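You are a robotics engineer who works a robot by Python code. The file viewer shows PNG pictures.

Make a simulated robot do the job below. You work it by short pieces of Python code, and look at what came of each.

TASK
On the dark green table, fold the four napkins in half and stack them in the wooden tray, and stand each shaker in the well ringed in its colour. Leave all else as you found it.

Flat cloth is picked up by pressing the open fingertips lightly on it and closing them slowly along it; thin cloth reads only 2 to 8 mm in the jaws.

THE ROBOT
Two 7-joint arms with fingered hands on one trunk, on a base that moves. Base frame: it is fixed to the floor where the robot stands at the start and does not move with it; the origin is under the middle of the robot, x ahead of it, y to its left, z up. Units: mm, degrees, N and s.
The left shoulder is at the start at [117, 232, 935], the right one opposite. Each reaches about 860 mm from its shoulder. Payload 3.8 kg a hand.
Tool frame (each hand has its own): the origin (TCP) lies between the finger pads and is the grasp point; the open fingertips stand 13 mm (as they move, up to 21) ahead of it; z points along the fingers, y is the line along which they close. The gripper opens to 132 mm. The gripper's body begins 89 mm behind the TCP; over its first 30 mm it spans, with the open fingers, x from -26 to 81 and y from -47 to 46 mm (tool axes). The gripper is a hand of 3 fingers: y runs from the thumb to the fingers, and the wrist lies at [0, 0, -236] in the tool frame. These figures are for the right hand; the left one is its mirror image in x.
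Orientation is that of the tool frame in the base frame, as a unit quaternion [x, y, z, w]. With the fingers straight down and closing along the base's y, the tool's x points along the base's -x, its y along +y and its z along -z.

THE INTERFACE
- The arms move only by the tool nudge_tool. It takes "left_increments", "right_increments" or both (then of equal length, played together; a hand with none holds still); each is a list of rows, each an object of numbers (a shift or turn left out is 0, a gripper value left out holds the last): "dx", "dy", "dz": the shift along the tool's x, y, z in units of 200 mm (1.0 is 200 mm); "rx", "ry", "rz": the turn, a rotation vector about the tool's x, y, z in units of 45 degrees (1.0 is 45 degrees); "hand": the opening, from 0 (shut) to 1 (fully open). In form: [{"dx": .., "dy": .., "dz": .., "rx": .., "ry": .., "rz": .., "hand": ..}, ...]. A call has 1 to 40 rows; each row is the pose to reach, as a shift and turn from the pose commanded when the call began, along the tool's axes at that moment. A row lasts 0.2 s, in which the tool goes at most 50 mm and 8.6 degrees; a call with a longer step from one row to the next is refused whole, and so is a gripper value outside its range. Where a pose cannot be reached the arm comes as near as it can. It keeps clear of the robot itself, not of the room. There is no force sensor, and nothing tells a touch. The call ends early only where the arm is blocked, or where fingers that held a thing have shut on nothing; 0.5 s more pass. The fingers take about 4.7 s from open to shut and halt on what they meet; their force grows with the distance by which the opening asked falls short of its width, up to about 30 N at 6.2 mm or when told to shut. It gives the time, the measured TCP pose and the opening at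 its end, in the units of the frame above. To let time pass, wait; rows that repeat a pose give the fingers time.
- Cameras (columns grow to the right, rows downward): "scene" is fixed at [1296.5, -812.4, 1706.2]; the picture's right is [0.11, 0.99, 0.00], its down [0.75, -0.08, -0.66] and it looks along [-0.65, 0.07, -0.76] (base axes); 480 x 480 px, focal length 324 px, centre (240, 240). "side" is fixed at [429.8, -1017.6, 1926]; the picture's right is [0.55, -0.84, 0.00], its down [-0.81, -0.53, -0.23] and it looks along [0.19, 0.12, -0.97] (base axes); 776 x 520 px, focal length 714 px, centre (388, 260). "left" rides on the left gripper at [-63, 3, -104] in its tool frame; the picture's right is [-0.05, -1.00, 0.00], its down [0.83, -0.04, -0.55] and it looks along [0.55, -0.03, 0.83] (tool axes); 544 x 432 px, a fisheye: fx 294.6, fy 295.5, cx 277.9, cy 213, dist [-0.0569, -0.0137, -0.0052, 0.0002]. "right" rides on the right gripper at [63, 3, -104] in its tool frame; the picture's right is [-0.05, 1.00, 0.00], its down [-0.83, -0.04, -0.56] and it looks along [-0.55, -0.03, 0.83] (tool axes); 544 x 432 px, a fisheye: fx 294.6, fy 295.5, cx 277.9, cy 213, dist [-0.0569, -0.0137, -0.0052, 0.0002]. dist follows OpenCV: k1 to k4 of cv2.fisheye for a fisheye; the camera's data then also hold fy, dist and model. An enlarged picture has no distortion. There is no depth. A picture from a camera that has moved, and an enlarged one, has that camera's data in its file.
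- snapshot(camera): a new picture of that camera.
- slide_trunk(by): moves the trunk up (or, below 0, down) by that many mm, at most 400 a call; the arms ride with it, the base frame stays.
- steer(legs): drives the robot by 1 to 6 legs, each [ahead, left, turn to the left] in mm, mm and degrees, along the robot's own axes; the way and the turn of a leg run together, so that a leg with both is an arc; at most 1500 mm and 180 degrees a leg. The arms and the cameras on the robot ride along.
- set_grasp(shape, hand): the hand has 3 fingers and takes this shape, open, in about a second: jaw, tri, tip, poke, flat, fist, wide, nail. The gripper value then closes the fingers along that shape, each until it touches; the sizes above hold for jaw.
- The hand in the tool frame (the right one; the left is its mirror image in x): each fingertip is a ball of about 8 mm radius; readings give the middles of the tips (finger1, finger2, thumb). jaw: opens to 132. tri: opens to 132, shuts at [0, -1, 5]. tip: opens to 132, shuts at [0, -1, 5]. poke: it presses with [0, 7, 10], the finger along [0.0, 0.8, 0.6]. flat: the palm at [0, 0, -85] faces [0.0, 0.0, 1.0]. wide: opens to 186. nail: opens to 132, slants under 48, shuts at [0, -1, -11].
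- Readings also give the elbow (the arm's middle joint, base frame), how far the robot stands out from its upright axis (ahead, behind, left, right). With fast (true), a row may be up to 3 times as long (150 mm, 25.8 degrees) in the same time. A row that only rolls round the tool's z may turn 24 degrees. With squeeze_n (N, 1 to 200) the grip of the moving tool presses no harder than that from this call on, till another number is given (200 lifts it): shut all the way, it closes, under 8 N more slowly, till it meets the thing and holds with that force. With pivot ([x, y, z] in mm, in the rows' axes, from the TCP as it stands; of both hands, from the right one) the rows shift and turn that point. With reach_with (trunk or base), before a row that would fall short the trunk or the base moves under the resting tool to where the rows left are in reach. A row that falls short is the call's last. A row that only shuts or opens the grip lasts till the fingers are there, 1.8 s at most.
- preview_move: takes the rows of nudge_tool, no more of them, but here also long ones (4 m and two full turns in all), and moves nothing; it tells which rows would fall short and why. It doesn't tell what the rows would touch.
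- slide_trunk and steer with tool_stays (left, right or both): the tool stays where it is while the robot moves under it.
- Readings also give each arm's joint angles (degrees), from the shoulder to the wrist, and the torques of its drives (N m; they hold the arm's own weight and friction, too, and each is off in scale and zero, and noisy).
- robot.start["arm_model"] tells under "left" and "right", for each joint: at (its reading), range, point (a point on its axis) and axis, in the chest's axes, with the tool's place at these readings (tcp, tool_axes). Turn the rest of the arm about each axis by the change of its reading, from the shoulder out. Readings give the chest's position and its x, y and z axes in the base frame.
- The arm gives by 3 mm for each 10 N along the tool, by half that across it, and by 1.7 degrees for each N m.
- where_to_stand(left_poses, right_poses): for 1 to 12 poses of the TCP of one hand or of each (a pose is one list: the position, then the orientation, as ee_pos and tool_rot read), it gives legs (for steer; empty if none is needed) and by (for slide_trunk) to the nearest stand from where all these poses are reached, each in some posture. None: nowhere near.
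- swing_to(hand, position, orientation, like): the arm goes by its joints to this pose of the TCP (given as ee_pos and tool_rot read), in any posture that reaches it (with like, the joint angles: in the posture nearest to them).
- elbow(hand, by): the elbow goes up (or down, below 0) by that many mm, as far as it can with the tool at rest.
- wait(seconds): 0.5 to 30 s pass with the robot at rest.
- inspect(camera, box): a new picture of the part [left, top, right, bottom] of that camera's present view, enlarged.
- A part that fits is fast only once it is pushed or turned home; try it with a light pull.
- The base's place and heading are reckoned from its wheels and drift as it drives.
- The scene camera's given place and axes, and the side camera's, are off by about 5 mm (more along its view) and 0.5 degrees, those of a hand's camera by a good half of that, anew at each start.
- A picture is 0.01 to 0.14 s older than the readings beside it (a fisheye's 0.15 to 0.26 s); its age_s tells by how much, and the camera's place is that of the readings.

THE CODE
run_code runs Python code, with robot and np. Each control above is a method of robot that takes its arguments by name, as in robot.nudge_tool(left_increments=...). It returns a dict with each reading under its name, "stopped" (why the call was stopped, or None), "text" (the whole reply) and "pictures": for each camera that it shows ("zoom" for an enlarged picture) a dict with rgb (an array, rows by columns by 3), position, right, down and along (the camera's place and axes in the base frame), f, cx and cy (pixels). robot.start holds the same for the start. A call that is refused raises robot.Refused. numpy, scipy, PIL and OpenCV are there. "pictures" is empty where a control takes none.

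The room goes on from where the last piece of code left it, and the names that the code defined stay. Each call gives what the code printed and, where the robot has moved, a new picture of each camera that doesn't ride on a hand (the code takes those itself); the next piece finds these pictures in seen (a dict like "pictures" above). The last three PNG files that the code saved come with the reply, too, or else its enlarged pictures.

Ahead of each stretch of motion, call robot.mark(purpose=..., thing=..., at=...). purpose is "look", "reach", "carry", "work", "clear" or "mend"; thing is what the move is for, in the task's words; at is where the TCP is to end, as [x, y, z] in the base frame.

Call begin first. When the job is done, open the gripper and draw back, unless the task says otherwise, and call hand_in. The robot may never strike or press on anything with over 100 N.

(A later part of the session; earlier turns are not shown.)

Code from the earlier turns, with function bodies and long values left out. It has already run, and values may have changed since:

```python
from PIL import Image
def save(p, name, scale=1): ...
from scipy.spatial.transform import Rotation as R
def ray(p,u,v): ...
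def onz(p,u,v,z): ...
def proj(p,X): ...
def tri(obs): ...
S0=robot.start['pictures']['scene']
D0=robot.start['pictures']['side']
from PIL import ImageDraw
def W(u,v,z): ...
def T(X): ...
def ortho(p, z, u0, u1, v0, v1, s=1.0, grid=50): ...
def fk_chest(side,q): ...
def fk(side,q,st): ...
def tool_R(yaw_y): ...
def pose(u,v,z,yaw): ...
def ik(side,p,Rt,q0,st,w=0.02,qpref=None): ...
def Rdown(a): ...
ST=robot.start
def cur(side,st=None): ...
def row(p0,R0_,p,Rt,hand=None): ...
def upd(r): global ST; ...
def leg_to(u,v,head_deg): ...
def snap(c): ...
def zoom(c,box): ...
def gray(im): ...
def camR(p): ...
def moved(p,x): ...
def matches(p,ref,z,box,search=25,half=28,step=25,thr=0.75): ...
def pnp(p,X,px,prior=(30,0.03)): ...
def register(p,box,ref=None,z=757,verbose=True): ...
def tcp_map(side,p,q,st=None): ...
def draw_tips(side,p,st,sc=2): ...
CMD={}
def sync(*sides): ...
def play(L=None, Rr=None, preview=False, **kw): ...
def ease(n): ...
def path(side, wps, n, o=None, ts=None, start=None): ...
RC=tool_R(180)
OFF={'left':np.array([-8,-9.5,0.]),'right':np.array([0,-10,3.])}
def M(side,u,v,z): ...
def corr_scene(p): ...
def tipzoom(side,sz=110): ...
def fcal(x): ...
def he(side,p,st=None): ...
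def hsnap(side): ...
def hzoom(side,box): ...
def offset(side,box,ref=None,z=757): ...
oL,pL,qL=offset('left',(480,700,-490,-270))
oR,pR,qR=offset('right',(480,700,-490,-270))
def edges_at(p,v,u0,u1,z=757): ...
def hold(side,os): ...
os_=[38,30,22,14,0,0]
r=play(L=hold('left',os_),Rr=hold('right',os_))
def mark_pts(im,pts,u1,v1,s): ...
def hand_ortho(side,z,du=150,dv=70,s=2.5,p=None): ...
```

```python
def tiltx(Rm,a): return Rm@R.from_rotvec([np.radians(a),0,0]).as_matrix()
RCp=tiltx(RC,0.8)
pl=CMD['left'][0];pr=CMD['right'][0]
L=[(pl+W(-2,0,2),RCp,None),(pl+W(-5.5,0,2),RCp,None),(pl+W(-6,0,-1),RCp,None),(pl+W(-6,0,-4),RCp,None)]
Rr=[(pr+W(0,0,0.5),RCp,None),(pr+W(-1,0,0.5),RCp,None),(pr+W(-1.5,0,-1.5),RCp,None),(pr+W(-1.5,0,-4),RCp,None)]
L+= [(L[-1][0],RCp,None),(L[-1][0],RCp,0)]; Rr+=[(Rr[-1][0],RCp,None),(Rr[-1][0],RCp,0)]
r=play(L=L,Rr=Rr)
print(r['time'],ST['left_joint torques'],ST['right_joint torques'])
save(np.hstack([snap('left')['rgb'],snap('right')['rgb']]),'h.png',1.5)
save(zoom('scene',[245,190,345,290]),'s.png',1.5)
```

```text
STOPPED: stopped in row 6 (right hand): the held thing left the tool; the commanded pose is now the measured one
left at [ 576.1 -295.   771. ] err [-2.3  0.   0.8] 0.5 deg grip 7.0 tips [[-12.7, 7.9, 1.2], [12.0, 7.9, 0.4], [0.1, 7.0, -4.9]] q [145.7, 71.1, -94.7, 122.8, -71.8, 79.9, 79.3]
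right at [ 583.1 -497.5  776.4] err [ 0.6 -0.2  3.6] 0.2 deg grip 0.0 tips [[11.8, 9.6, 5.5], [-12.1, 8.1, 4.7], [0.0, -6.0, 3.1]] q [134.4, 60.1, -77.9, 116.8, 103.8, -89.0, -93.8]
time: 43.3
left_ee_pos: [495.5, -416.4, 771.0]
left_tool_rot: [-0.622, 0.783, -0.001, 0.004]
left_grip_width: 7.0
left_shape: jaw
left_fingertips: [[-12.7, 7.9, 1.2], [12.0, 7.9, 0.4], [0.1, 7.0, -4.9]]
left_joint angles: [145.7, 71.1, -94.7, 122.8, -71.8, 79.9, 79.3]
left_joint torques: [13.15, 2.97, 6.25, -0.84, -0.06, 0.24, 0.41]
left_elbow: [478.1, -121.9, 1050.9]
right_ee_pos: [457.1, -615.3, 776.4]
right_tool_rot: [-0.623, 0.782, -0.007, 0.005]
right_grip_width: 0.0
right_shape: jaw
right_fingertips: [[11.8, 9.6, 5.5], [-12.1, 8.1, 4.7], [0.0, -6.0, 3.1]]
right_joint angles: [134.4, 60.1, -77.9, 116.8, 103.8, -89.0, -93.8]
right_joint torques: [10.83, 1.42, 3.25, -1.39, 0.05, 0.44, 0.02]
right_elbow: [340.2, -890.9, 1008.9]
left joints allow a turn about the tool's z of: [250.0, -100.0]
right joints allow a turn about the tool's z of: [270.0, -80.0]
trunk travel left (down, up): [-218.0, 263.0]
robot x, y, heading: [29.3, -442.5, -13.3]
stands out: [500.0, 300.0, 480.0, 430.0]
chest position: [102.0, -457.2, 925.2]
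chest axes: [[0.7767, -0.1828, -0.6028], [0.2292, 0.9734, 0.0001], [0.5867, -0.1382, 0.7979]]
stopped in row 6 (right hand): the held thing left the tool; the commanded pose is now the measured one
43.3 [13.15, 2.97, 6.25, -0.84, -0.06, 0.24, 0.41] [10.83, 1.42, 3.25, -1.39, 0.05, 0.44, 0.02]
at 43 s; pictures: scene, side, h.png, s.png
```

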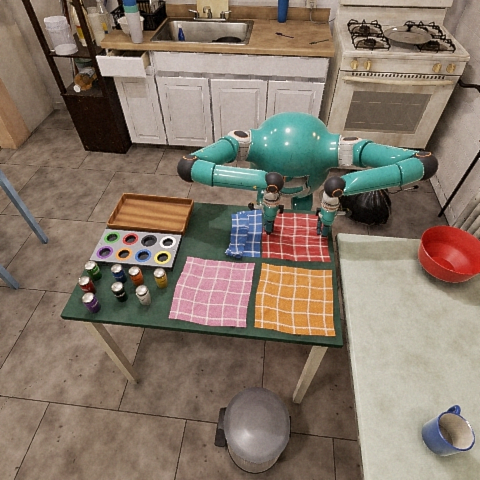

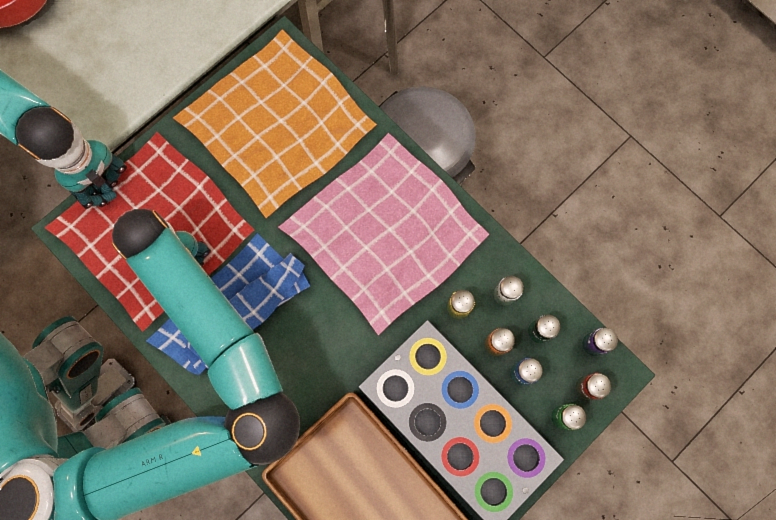

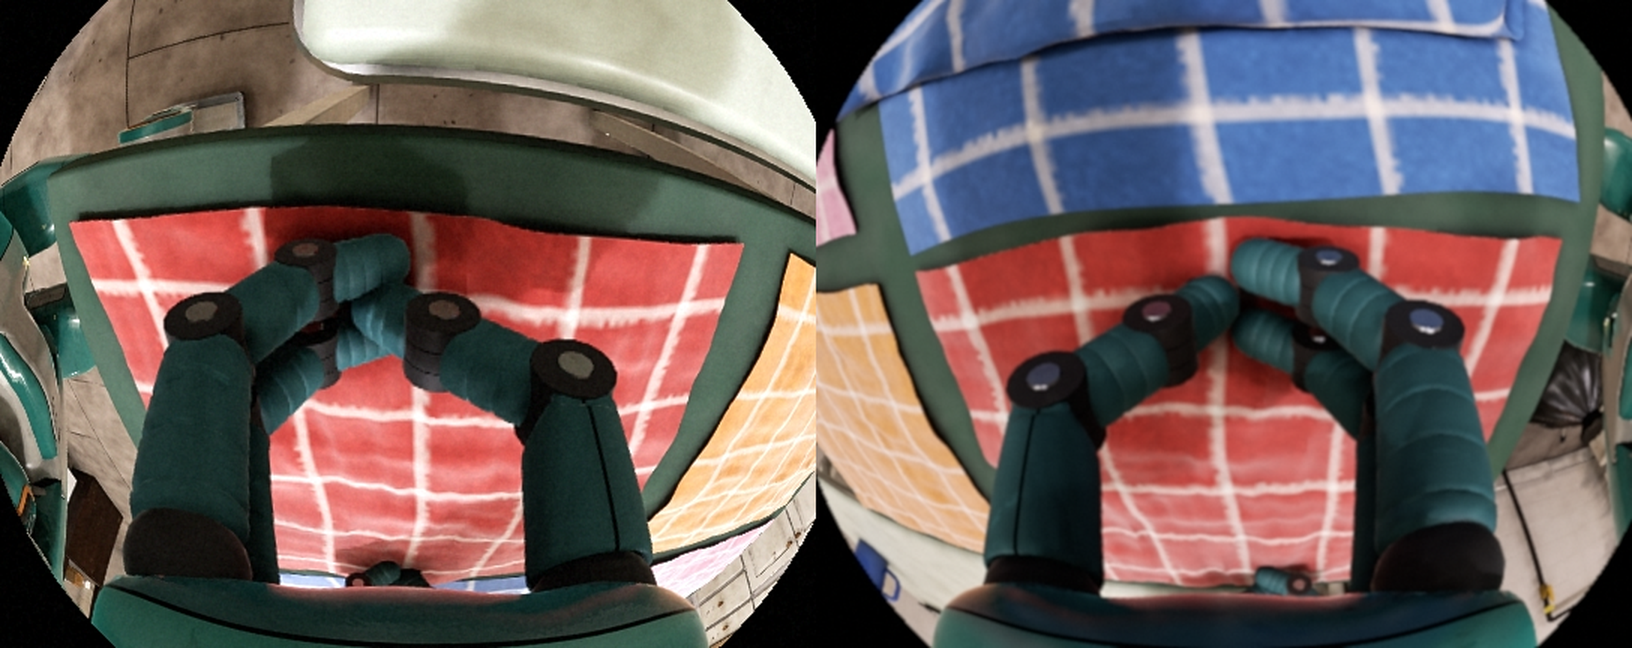

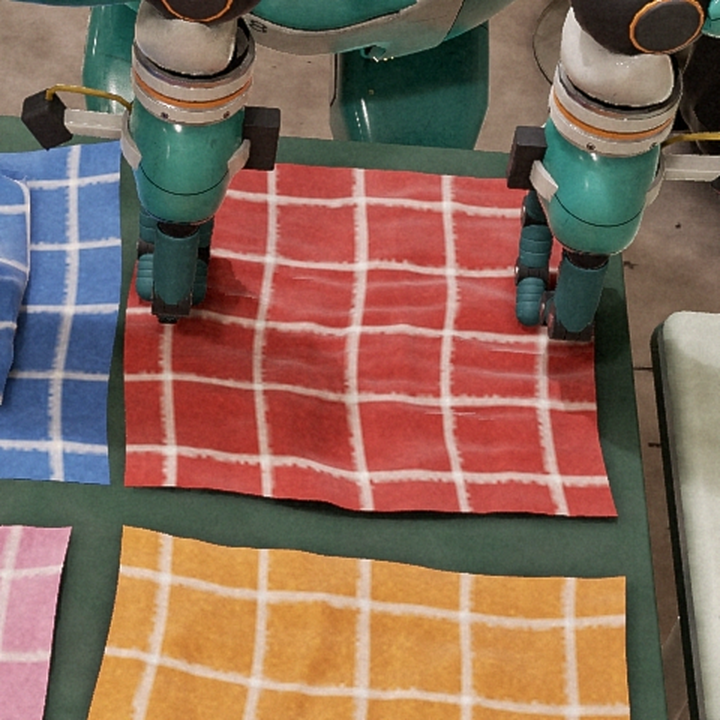

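```python
cl=proj(S0,ST['left_ee_pos'])[0]; cr=proj(S0,ST['right_ee_pos'])[0]
zl=zoom('scene',[cl[0]-16,cl[1]-14,cl[0]+16,cl[1]+18]); zr=zoom('scene',[cr[0]-16,cr[1]-14,cr[0]+16,cr[1]+18])
save(np.hstack([zr['rgb'],zl['rgb']]),'s.png',1.5)
h1=zoom('left',[200,130,340,260]);h2=zoom('right',[210,130,350,260])
save(np.hstack([h1['rgb'],h2['rgb']]),'h.png',1.4)
h1=zoom('left',[215,355,295,405]);h2=zoom('right',[270,355,350,405])
save(np.hstack([h1['rgb'],h2['rgb']]),'h2.png',1.4)
```

```text
at 43 s; pictures: s.png, h.png, h2.png
```

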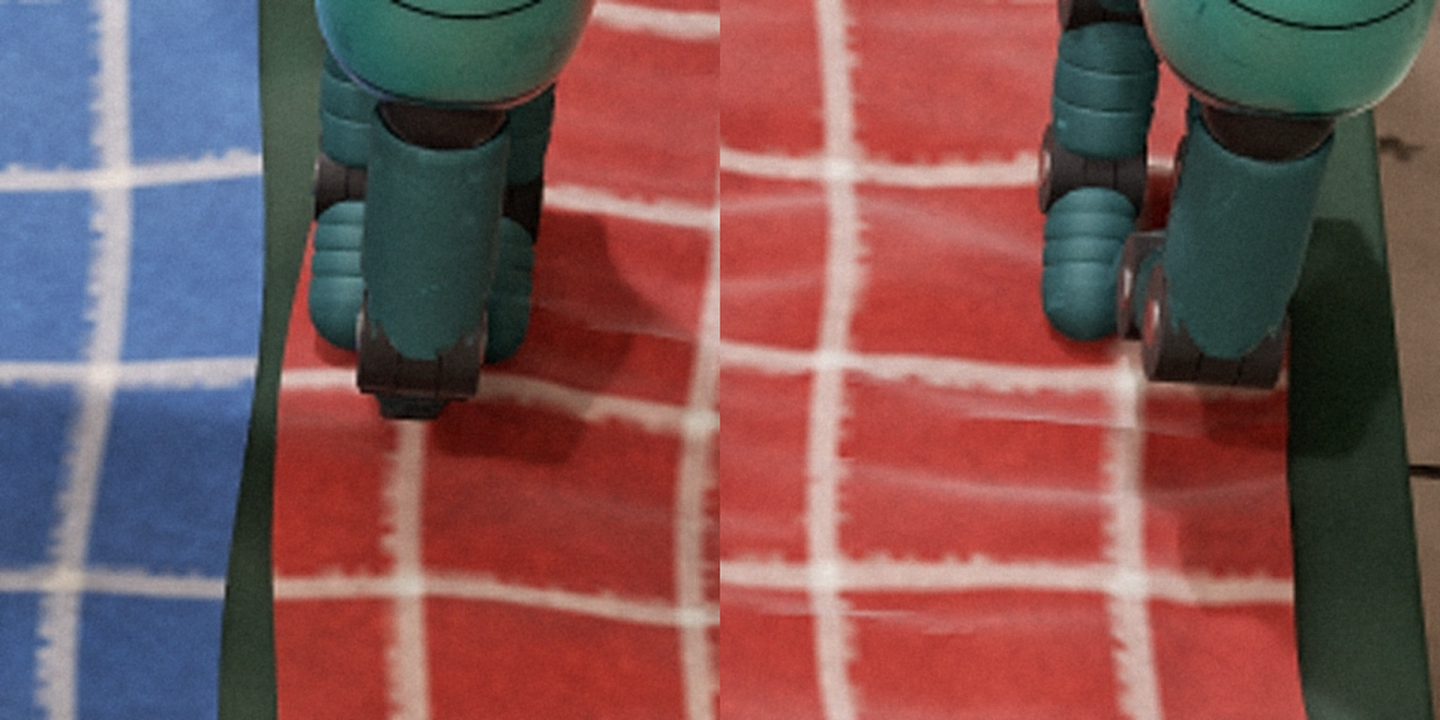

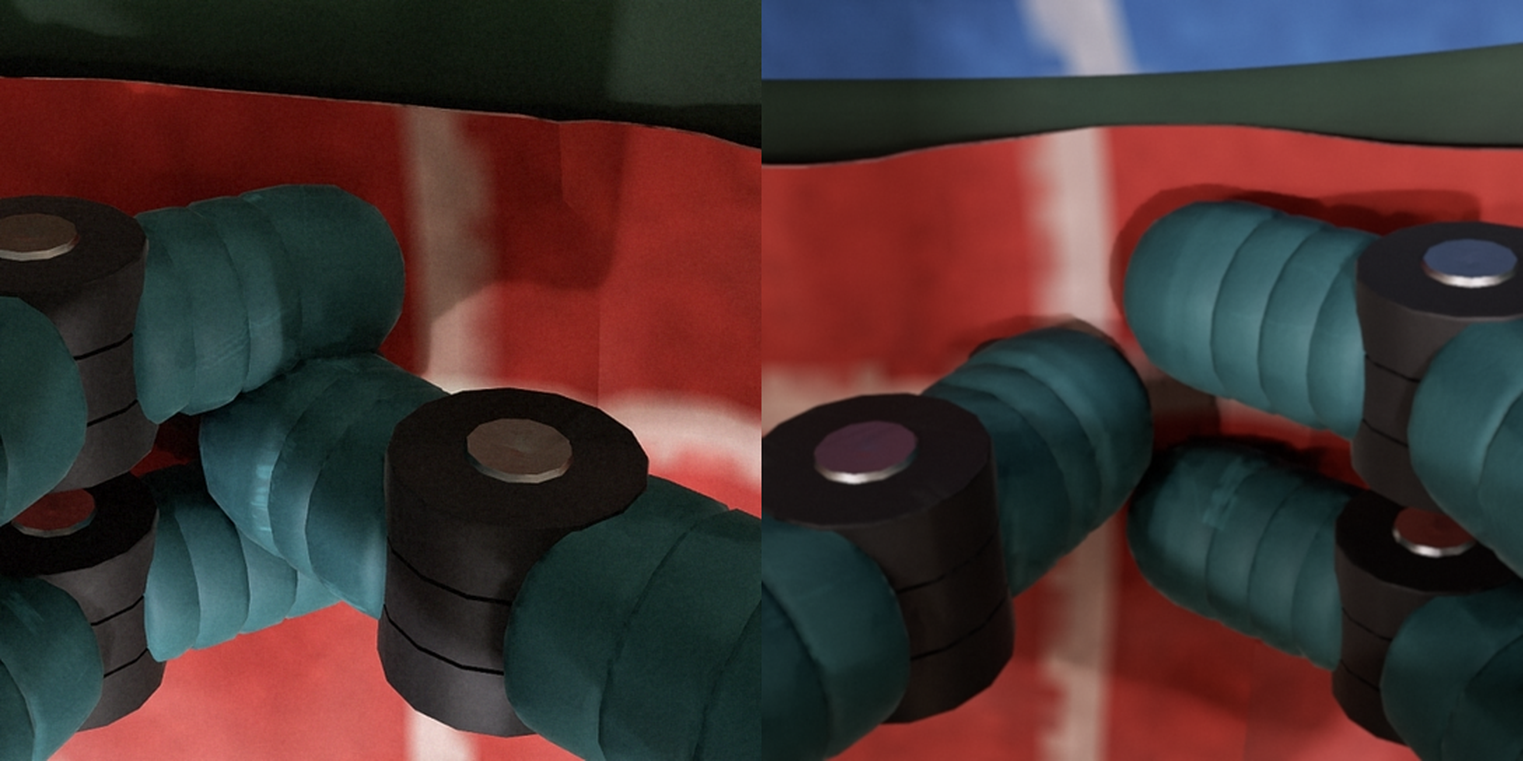

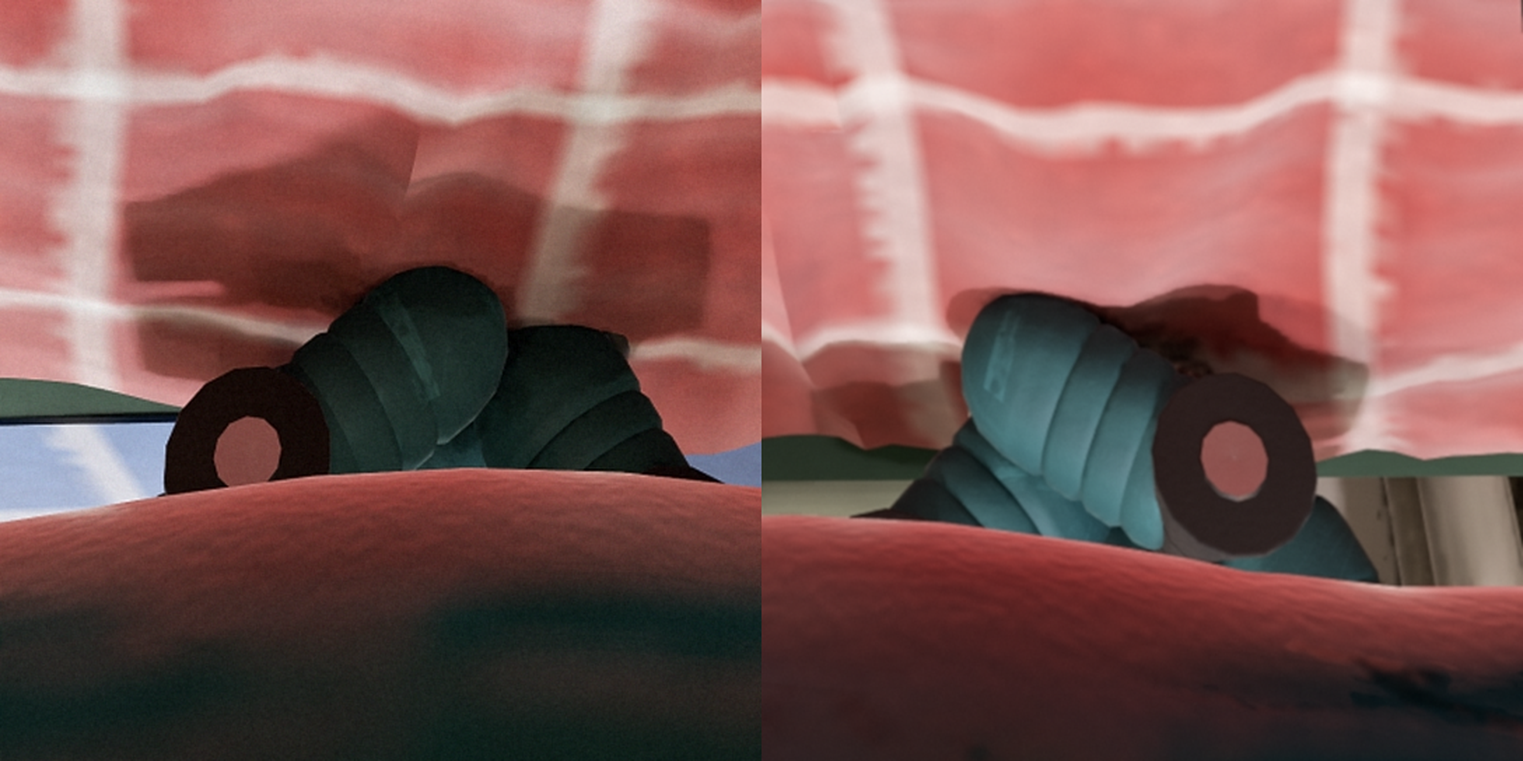

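```python
robot.mark(purpose='mend',thing='red napkin',at=M('left',584,-281,770).tolist())
RCp=tiltx(RC,0.4)
pl=CMD['left'][0];pr=CMD['right'][0]
L=[(pl+W(0,0,7),RCp,None),(pl+W(1,0,13),RCp,None),(pl+W(2,0,15),RCp,90),(pl+W(2,0,15),RCp,90)]
Rr=[(pr+W(0,0,6),RCp,None),(pr+W(0,0,10),RCp,None),(pr+W(1,1,12),RCp,90),(pr+W(1,1,12),RCp,90)]
L+=[L[-1]];Rr+=[Rr[-1]]
r=play(L=L,Rr=Rr)
print(r['time'],ST['left_joint torques'],ST['right_joint torques'])
save(np.hstack([hand_ortho('left',760.5),hand_ortho('right',763)]),'o.png',1.3)
```

```text
left at [ 578.3 -294.8  786.1] err [0.2 0.2 0.1] 0.3 deg grip 87.4 tips [[-12.0, 52.2, 5.1], [12.0, 53.4, 5.2], [-0.1, -53.6, 3.8]] q [146.9, 71.4, -93.6, 121.8, -70.0, 81.7, 78.4]
right at [ 583.6 -497.4  783.6] err [-0.5 -0.9 -4.8] 0.2 deg grip 85.0 tips [[11.8, 52.7, 4.4], [-11.2, 52.6, 4.7], [0.5, -54.3, 3.9]] q [134.9, 60.1, -77.3, 116.0, 105.0, -89.9, -94.3]
45.5 [12.85, 2.32, 5.98, -1.2, 0.04, 0.28, 0.37] [14.34, 2.8, 6.08, -1.82, -0.04, 0.1, 0.02]
at 46 s; pictures: scene, side, o.png
```

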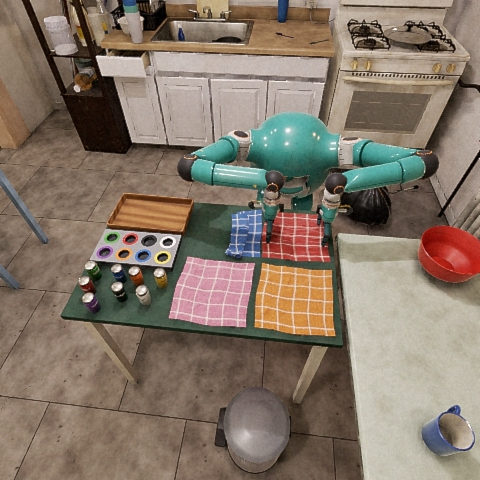

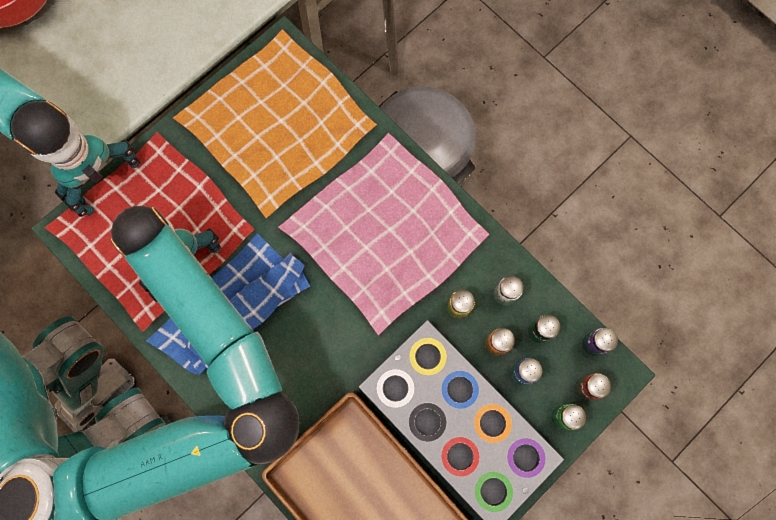

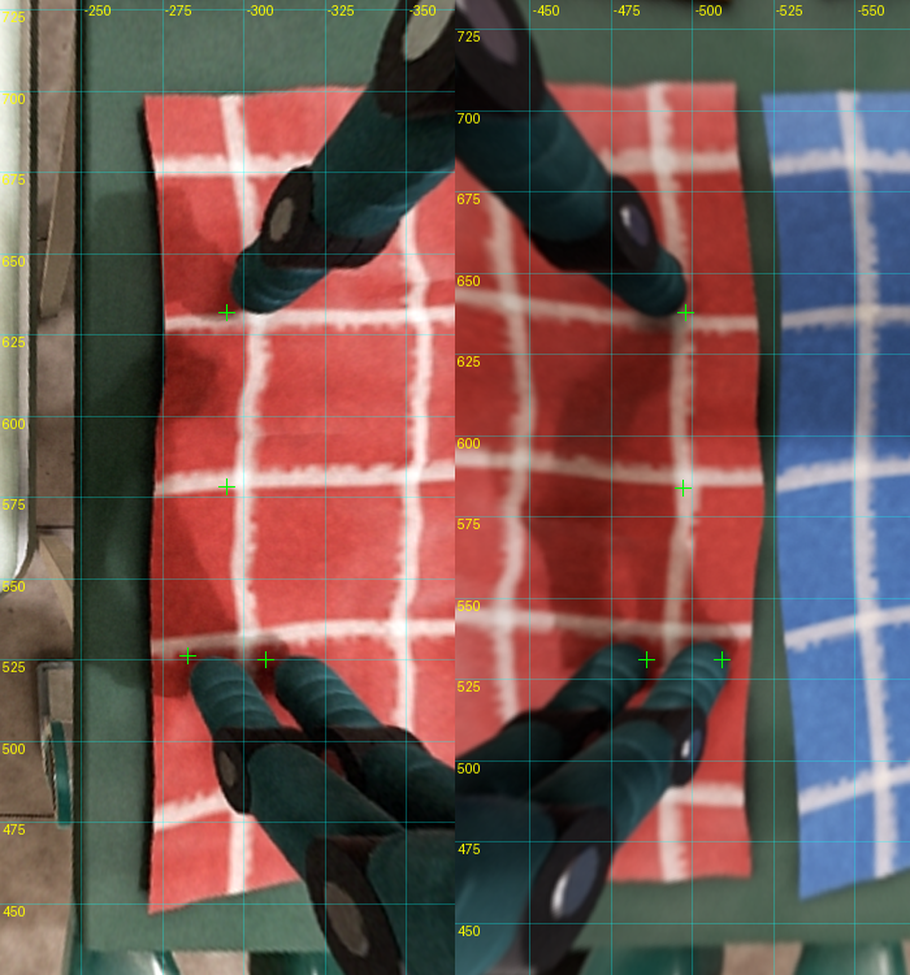

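```python
sync()
robot.mark(purpose='work',thing='red napkin',at=W(576,-295,771).tolist())
gl=W(576,-295.5,771.3); gr=W(585.5,-495,774.0)
L=path('left',[(gl,RCp)],4,o=90); Rr=path('right',[(gr,RCp)],4,o=90)
L+=[(gl,RCp,90),(gl,RCp,48)];Rr+=[(gr,RCp,90),(gr,RCp,48)]
r=play(L=L,Rr=Rr)
print(r['time'],ST['left_joint torques'],ST['right_joint torques'])
save(np.hstack([snap('left')['rgb'],snap('right')['rgb']]),'h.png',1.5)
save(zoom('scene',[245,190,345,290]),'s.png',1.5)
```

```text
STOPPED: stopped in row 6 (left hand): the held thing left the tool; the commanded pose is now the measured one
left at [ 577.6 -295.5  773.9] err [1.6 0.  2.6] 0.3 deg grip 47.6 tips [[-12.1, 28.9, 5.2], [11.8, 31.9, 5.2], [0.1, -34.2, 3.9]] q [145.4, 71.5, -93.8, 122.8, -71.7, 80.0, 79.1]
right at [ 586.8 -494.4  777. ] err [1.3 0.6 3. ] 0.2 deg grip 52.3 tips [[12.2, 34.0, 4.9], [-12.8, 35.1, 4.8], [-0.4, -35.7, 5.4]] q [134.0, 59.3, -77.5, 115.1, 104.3, -89.6, -94.6]
time: 49.1
left_ee_pos: [496.9, -417.2, 773.9]
left_tool_rot: [-0.622, 0.783, -0.005, 0.001]
left_grip_width: 47.6
left_shape: jaw
left_fingertips: [[-12.1, 28.9, 5.2], [11.8, 31.9, 5.2], [0.1, -34.2, 3.9]]
left_joint angles: [145.4, 71.5, -93.8, 122.8, -71.7, 80.0, 79.1]
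left_joint torques: [11.06, 0.94, 4.27, 0.44, 0.89, 0.5, 0.32]
left_elbow: [477.1, -119.9, 1050.1]
right_ee_pos: [461.4, -613.1, 777.0]
right_tool_rot: [-0.622, 0.783, -0.001, 0.002]
right_grip_width: 52.3
right_shape: jaw
right_fingertips: [[12.2, 34.0, 4.9], [-12.8, 35.1, 4.8], [-0.4, -35.7, 5.4]]
right_joint angles: [134.0, 59.3, -77.5, 115.1, 104.3, -89.6, -94.6]
right_joint torques: [12.34, 1.28, 4.53, -1.14, 0.39, 0.04, -0.03]
right_elbow: [343.2, -888.0, 1007.1]
left joints allow a turn about the tool's z of: [250.0, -100.0]
right joints allow a turn about the tool's z of: [280.0, -80.0]
trunk travel left (down, up): [-218.0, 263.0]
robot x, y, heading: [29.4, -442.4, -13.2]
stands out: [520.0, 300.0, 480.0, 420.0]
chest position: [102.5, -457.3, 925.2]
chest axes: [[0.7764, -0.1827, -0.6032], [0.2291, 0.9734, 0.0001], [0.5872, -0.1383, 0.7976]]
stopped in row 6 (left hand): the held thing left the tool; the commanded pose is now the measured one
49.1 [11.06, 0.94, 4.27, 0.44, 0.89, 0.5, 0.32] [12.34, 1.28, 4.53, -1.14, 0.39, 0.04, -0.03]
at 50 s; pictures: scene, side, h.png, s.png
```

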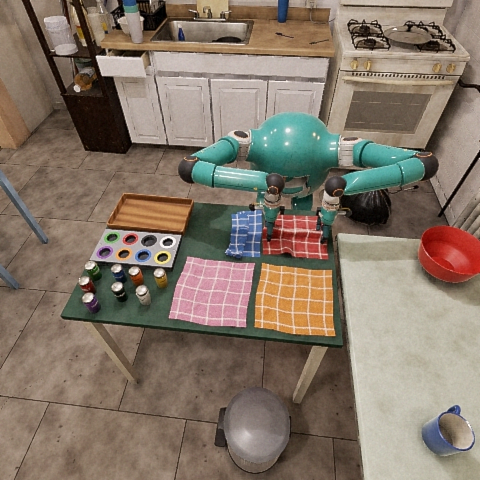

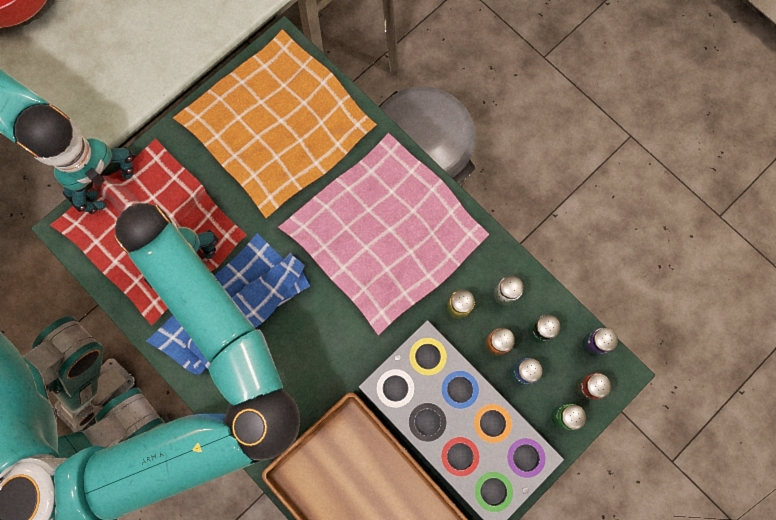

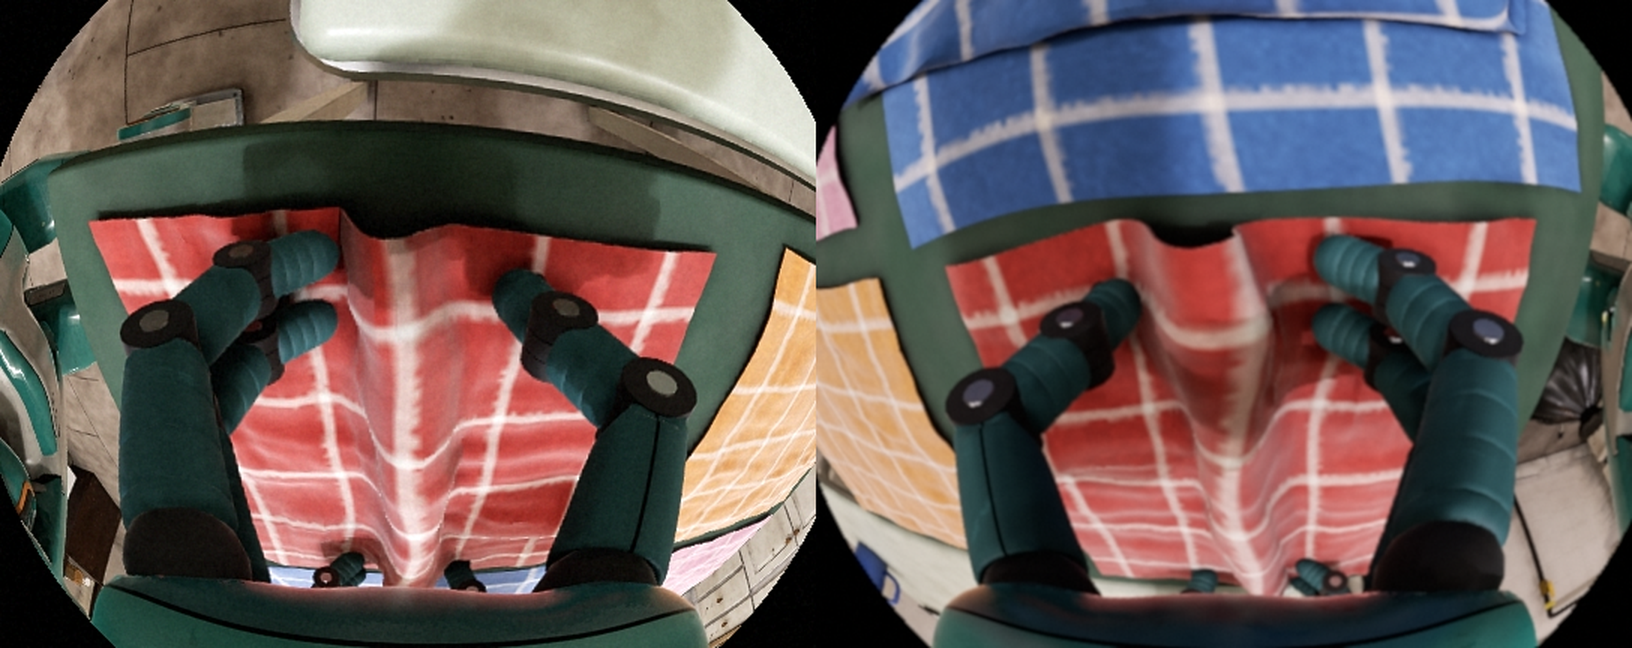

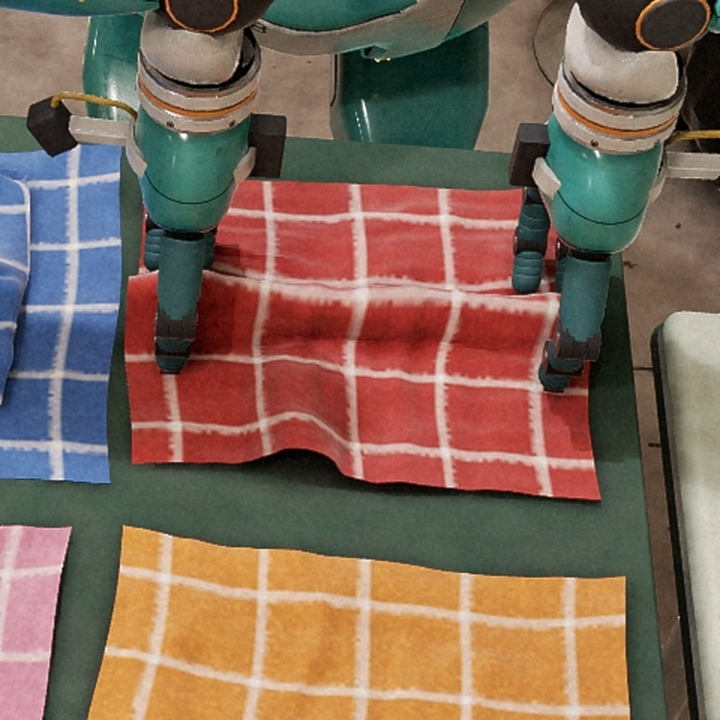

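```python
sync()
r=play(L=hold('left',[0,0]),Rr=hold('right',[0,0]))
print(r['time'],ST['left_joint torques'],ST['right_joint torques'])
save(np.hstack([snap('left')['rgb'],snap('right')['rgb']]),'h.png',1.5)
save(zoom('scene',[245,190,345,290]),'s.png',1.5)
```

```text
left at [ 575.7 -295.6  772.5] err [-1.9 -0.1 -1.4] 0.1 deg grip 6.6 tips [[-11.8, 16.9, 3.8], [11.0, 16.9, 2.8], [0.6, 6.2, -1.0]] q [145.3, 71.4, -93.9, 122.9, -71.7, 79.9, 79.3]
right at [ 585.3 -494.3  776.6] err [-1.6  0.1 -0.4] 0.3 deg grip 49.1 tips [[12.2, 34.0, 4.9], [-11.6, 30.5, 4.7], [-0.2, -32.6, 4.0]] q [134.0, 59.2, -77.5, 115.1, 104.5, -89.7, -94.6]
55.2 [12.29, 2.52, 5.14, -1.1, -0.23, 0.35, 0.37] [13.68, 2.04, 4.81, -1.75, -0.35, 0.01, 0.06]
at 55 s; pictures: scene, side, h.png, s.png
```

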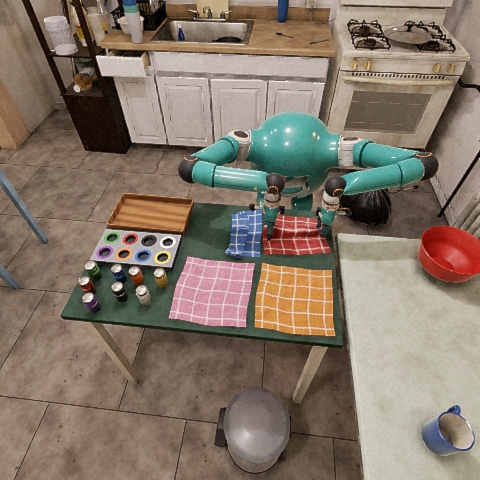

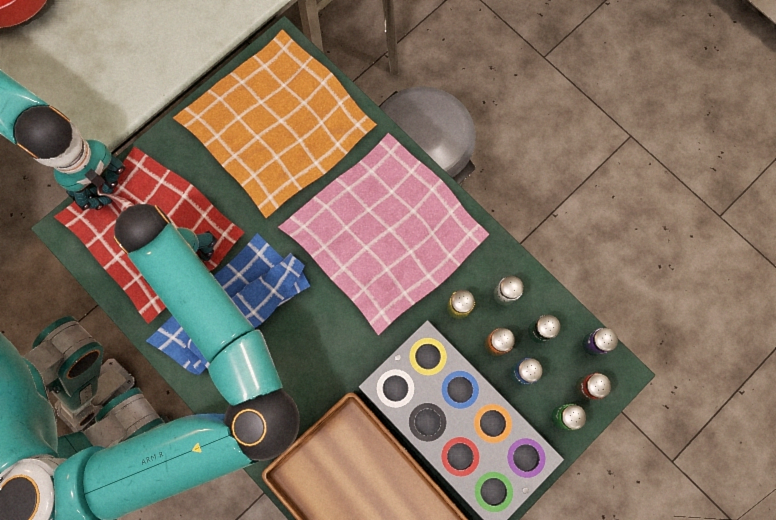

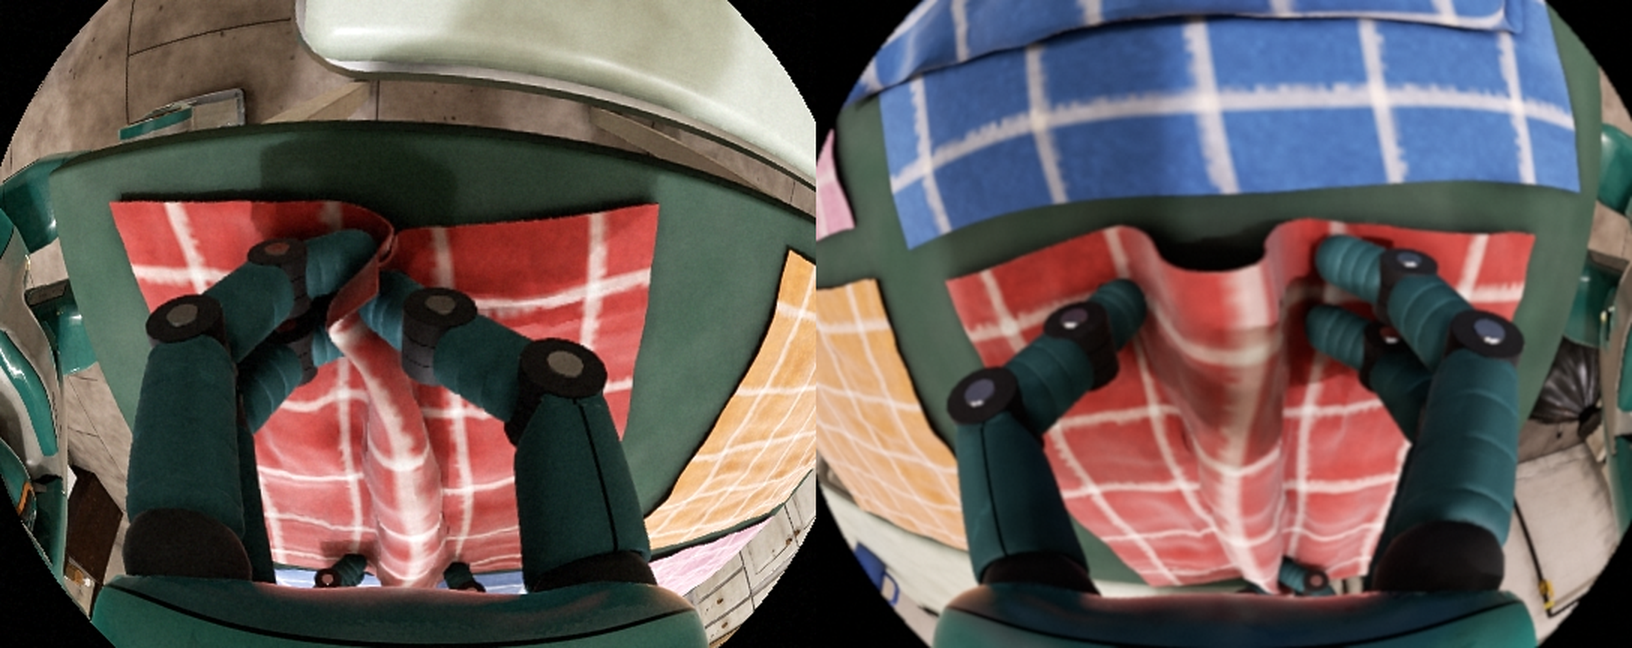

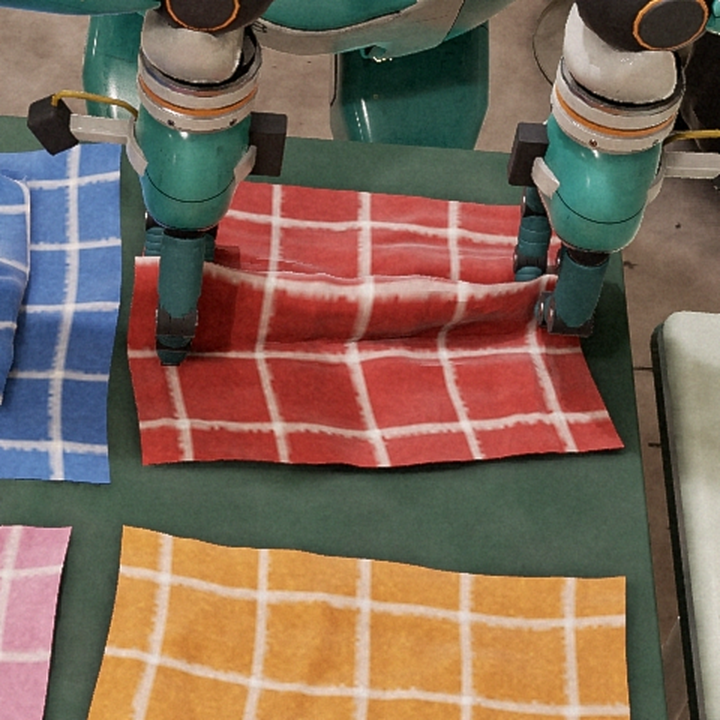

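```python
sync('right'); p,Rm=CMD['right']
r=play(Rr=[(p+W(0,0,2),Rm,0),(p+W(0,0,3.5),Rm,0),(p+W(0,0,3.5),Rm,0),(p+W(0,0,3.5),Rm,0)])
print(r['time'],ST['left_joint torques'],ST['right_joint torques'])
save(np.hstack([snap('left')['rgb'],snap('right')['rgb']]),'h.png',1.5)
```

```text
right at [ 586.1 -495.   778.7] err [ 0.8 -0.7 -1.4] 0.2 deg grip 47.6 tips [[12.4, 31.0, 5.1], [-12.8, 31.8, 5.1], [-0.2, -32.6, 4.0]] q [134.2, 59.4, -77.4, 115.1, 104.6, -89.9, -94.7]
56.2 [12.34, 2.61, 5.33, -1.18, -0.27, 0.27, 0.34] [15.16, 2.23, 6.21, -1.72, 0.0, 0.07, 0.04]
at 56 s; pictures: scene, side, h.png
```

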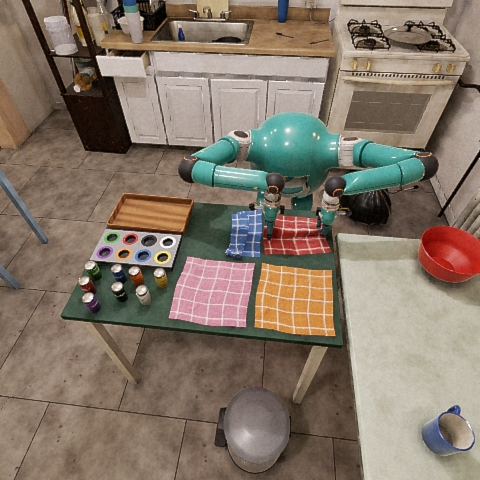

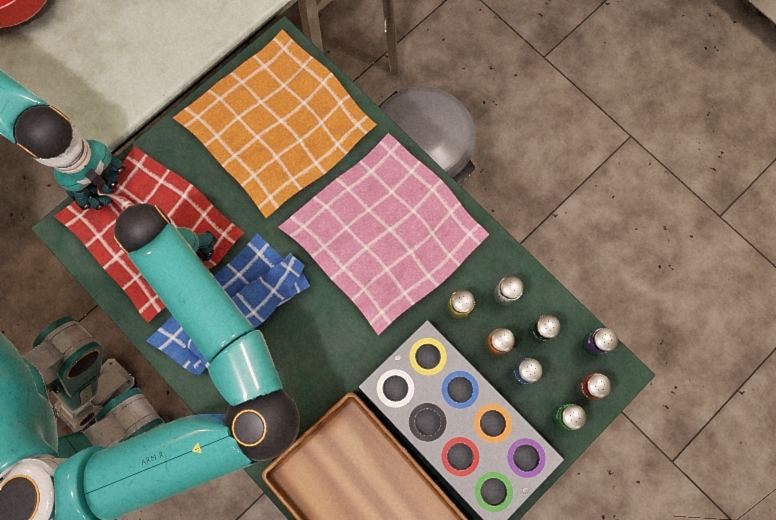

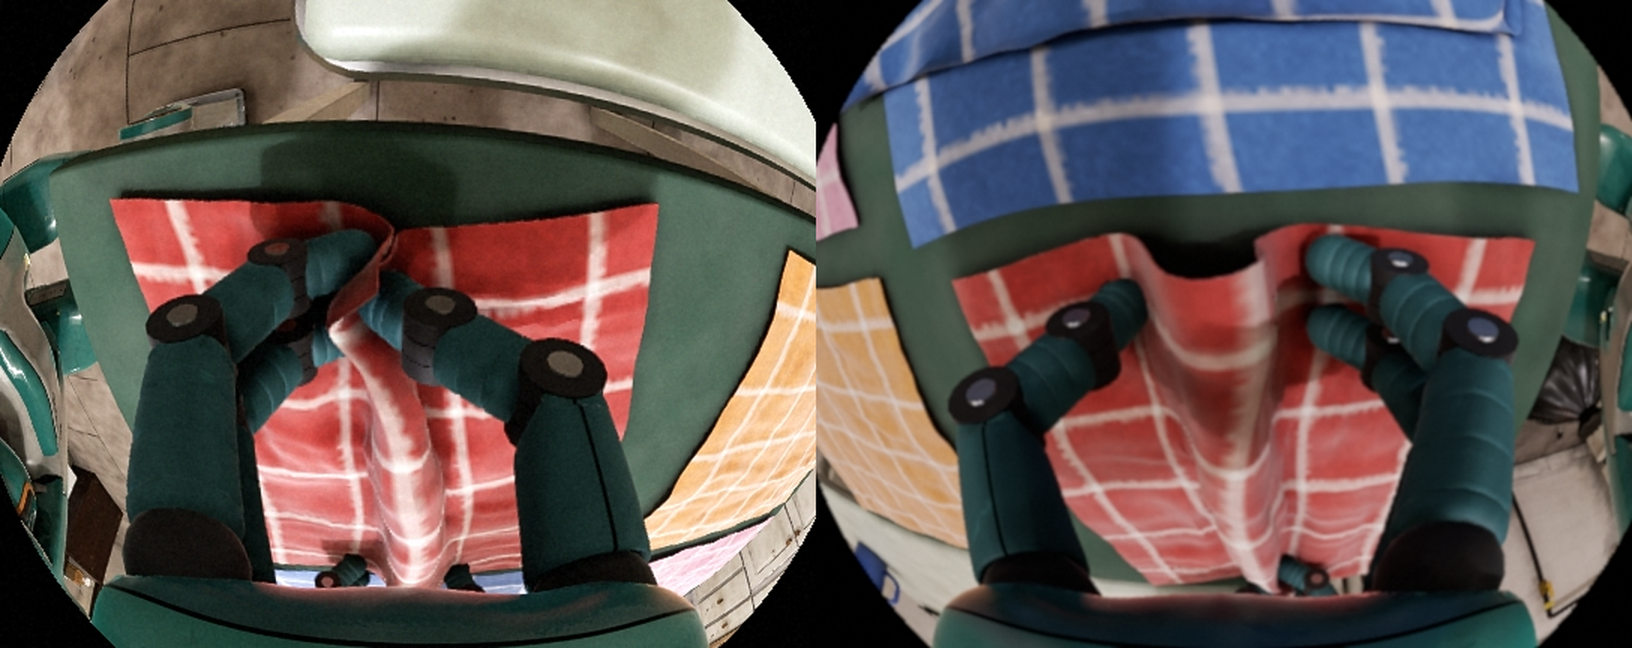

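```python
r=play(Rr=hold('right',[52,0,0]))
print(r['time'],ST['left_joint torques'],ST['right_joint torques'])
save(np.hstack([snap('left')['rgb'],snap('right')['rgb']]),'h.png',1.5)
```

```text
right at [ 585.7 -493.   779.1] err [ 0.4  1.3 -1. ] 0.2 deg grip 0.0 tips [[12.2, 4.7, 5.5], [-11.6, 3.4, 4.6], [0.0, -5.6, 3.6]] q [134.2, 59.3, -77.3, 115.1, 104.6, -89.7, -94.7]
62.1 [11.89, 2.63, 4.73, -1.11, -0.29, 0.88, 0.36] [13.98, 3.55, 4.75, -2.15, -0.22, -1.1, 0.09]
at 62 s; pictures: scene, side, h.png
```

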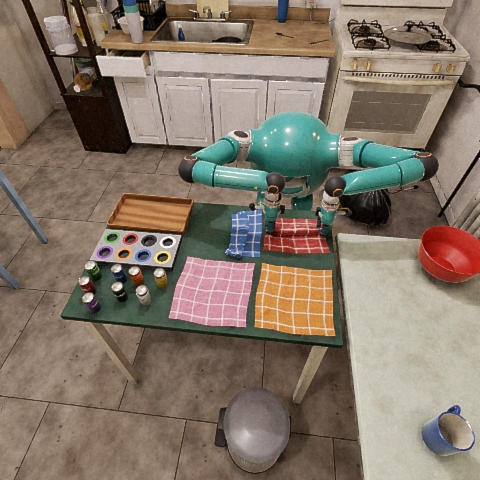

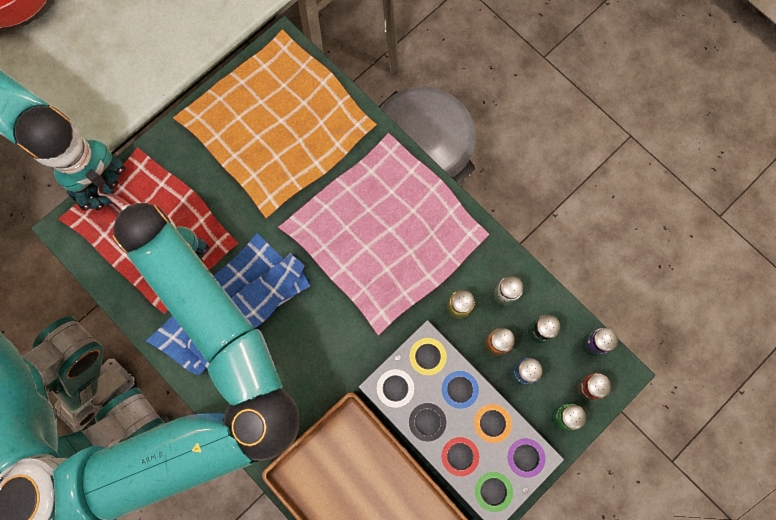

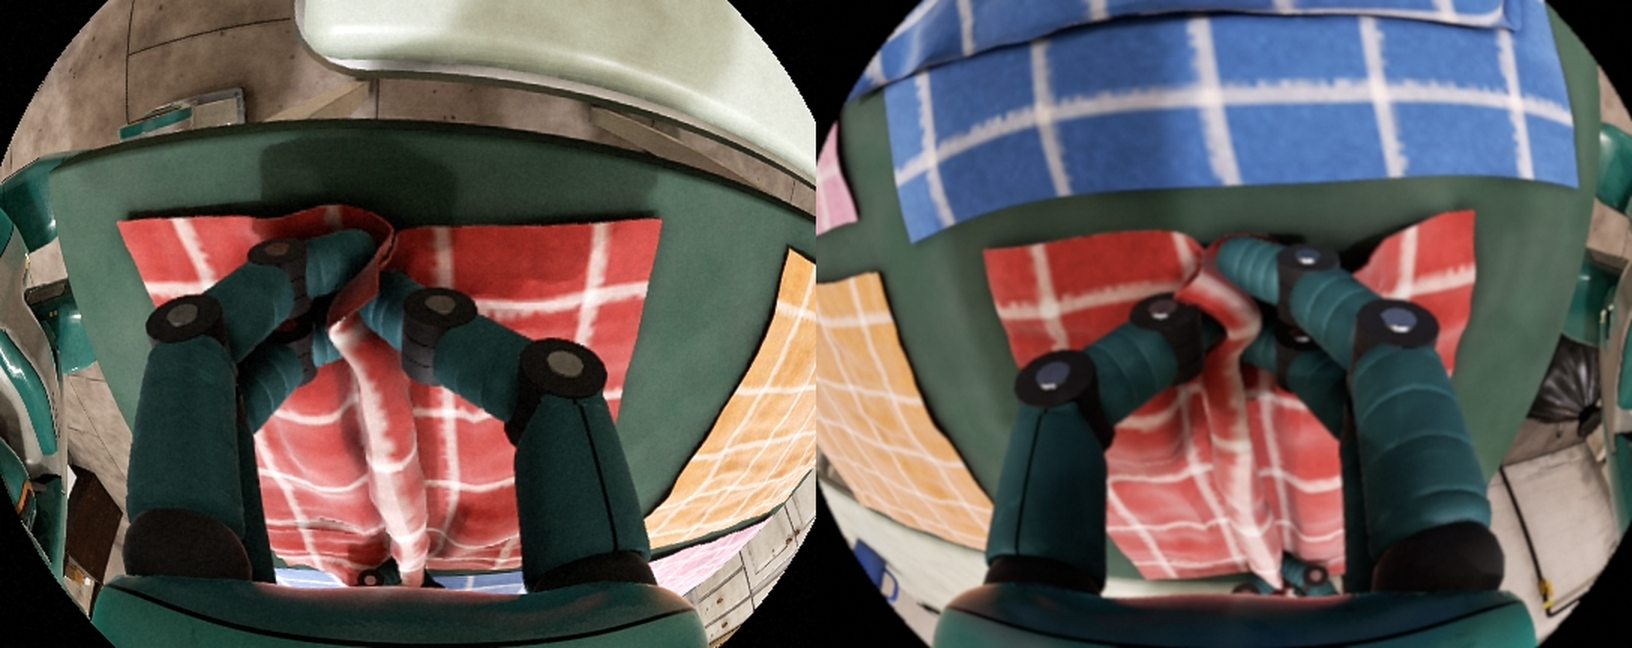

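```python
sync()
robot.mark(purpose='work',thing='red napkin',at=W(580,-297,905).tolist())
r=play(L=path('left',[(W(576,-297,790),RCp),(W(578,-297.5,903),RC)],12),Rr=path('right',[(W(585.5,-492.5,795),RCp),(W(584,-492,906),RC)],12))
print(r['time'],ST['left_joint torques'],ST['right_joint torques'])
save(np.hstack([snap('left')['rgb'],snap('right')['rgb']]),'h.png',1.5)
save(zoom('scene',[245,160,355,270]),'s.png',1.5)
```

```text
left at [ 577.7 -297.6  901.9] err [-0.3 -0.1 -1.1] 0.1 deg grip 6.2 tips [[-11.8, 16.9, 3.8], [11.0, 16.9, 2.8], [0.6, 6.2, -1.0]] q [153.8, 70.5, -83.2, 111.2, -58.8, 96.9, 75.4]
right at [ 584.3 -493.2  905.5] err [ 0.3 -1.2 -0.5] 0.2 deg grip 0.0 tips [[12.2, 4.7, 5.5], [-11.3, 2.7, 4.1], [0.0, -5.6, 3.6]] q [145.3, 58.5, -70.3, 104.5, 116.6, -102.7, -97.8]
65.3 [12.33, 2.57, 5.43, -2.02, -0.12, 0.93, 0.32] [14.53, 2.24, 5.29, -2.7, -0.15, -0.51, 0.06]
at 66 s; pictures: scene, side, h.png, s.png
```

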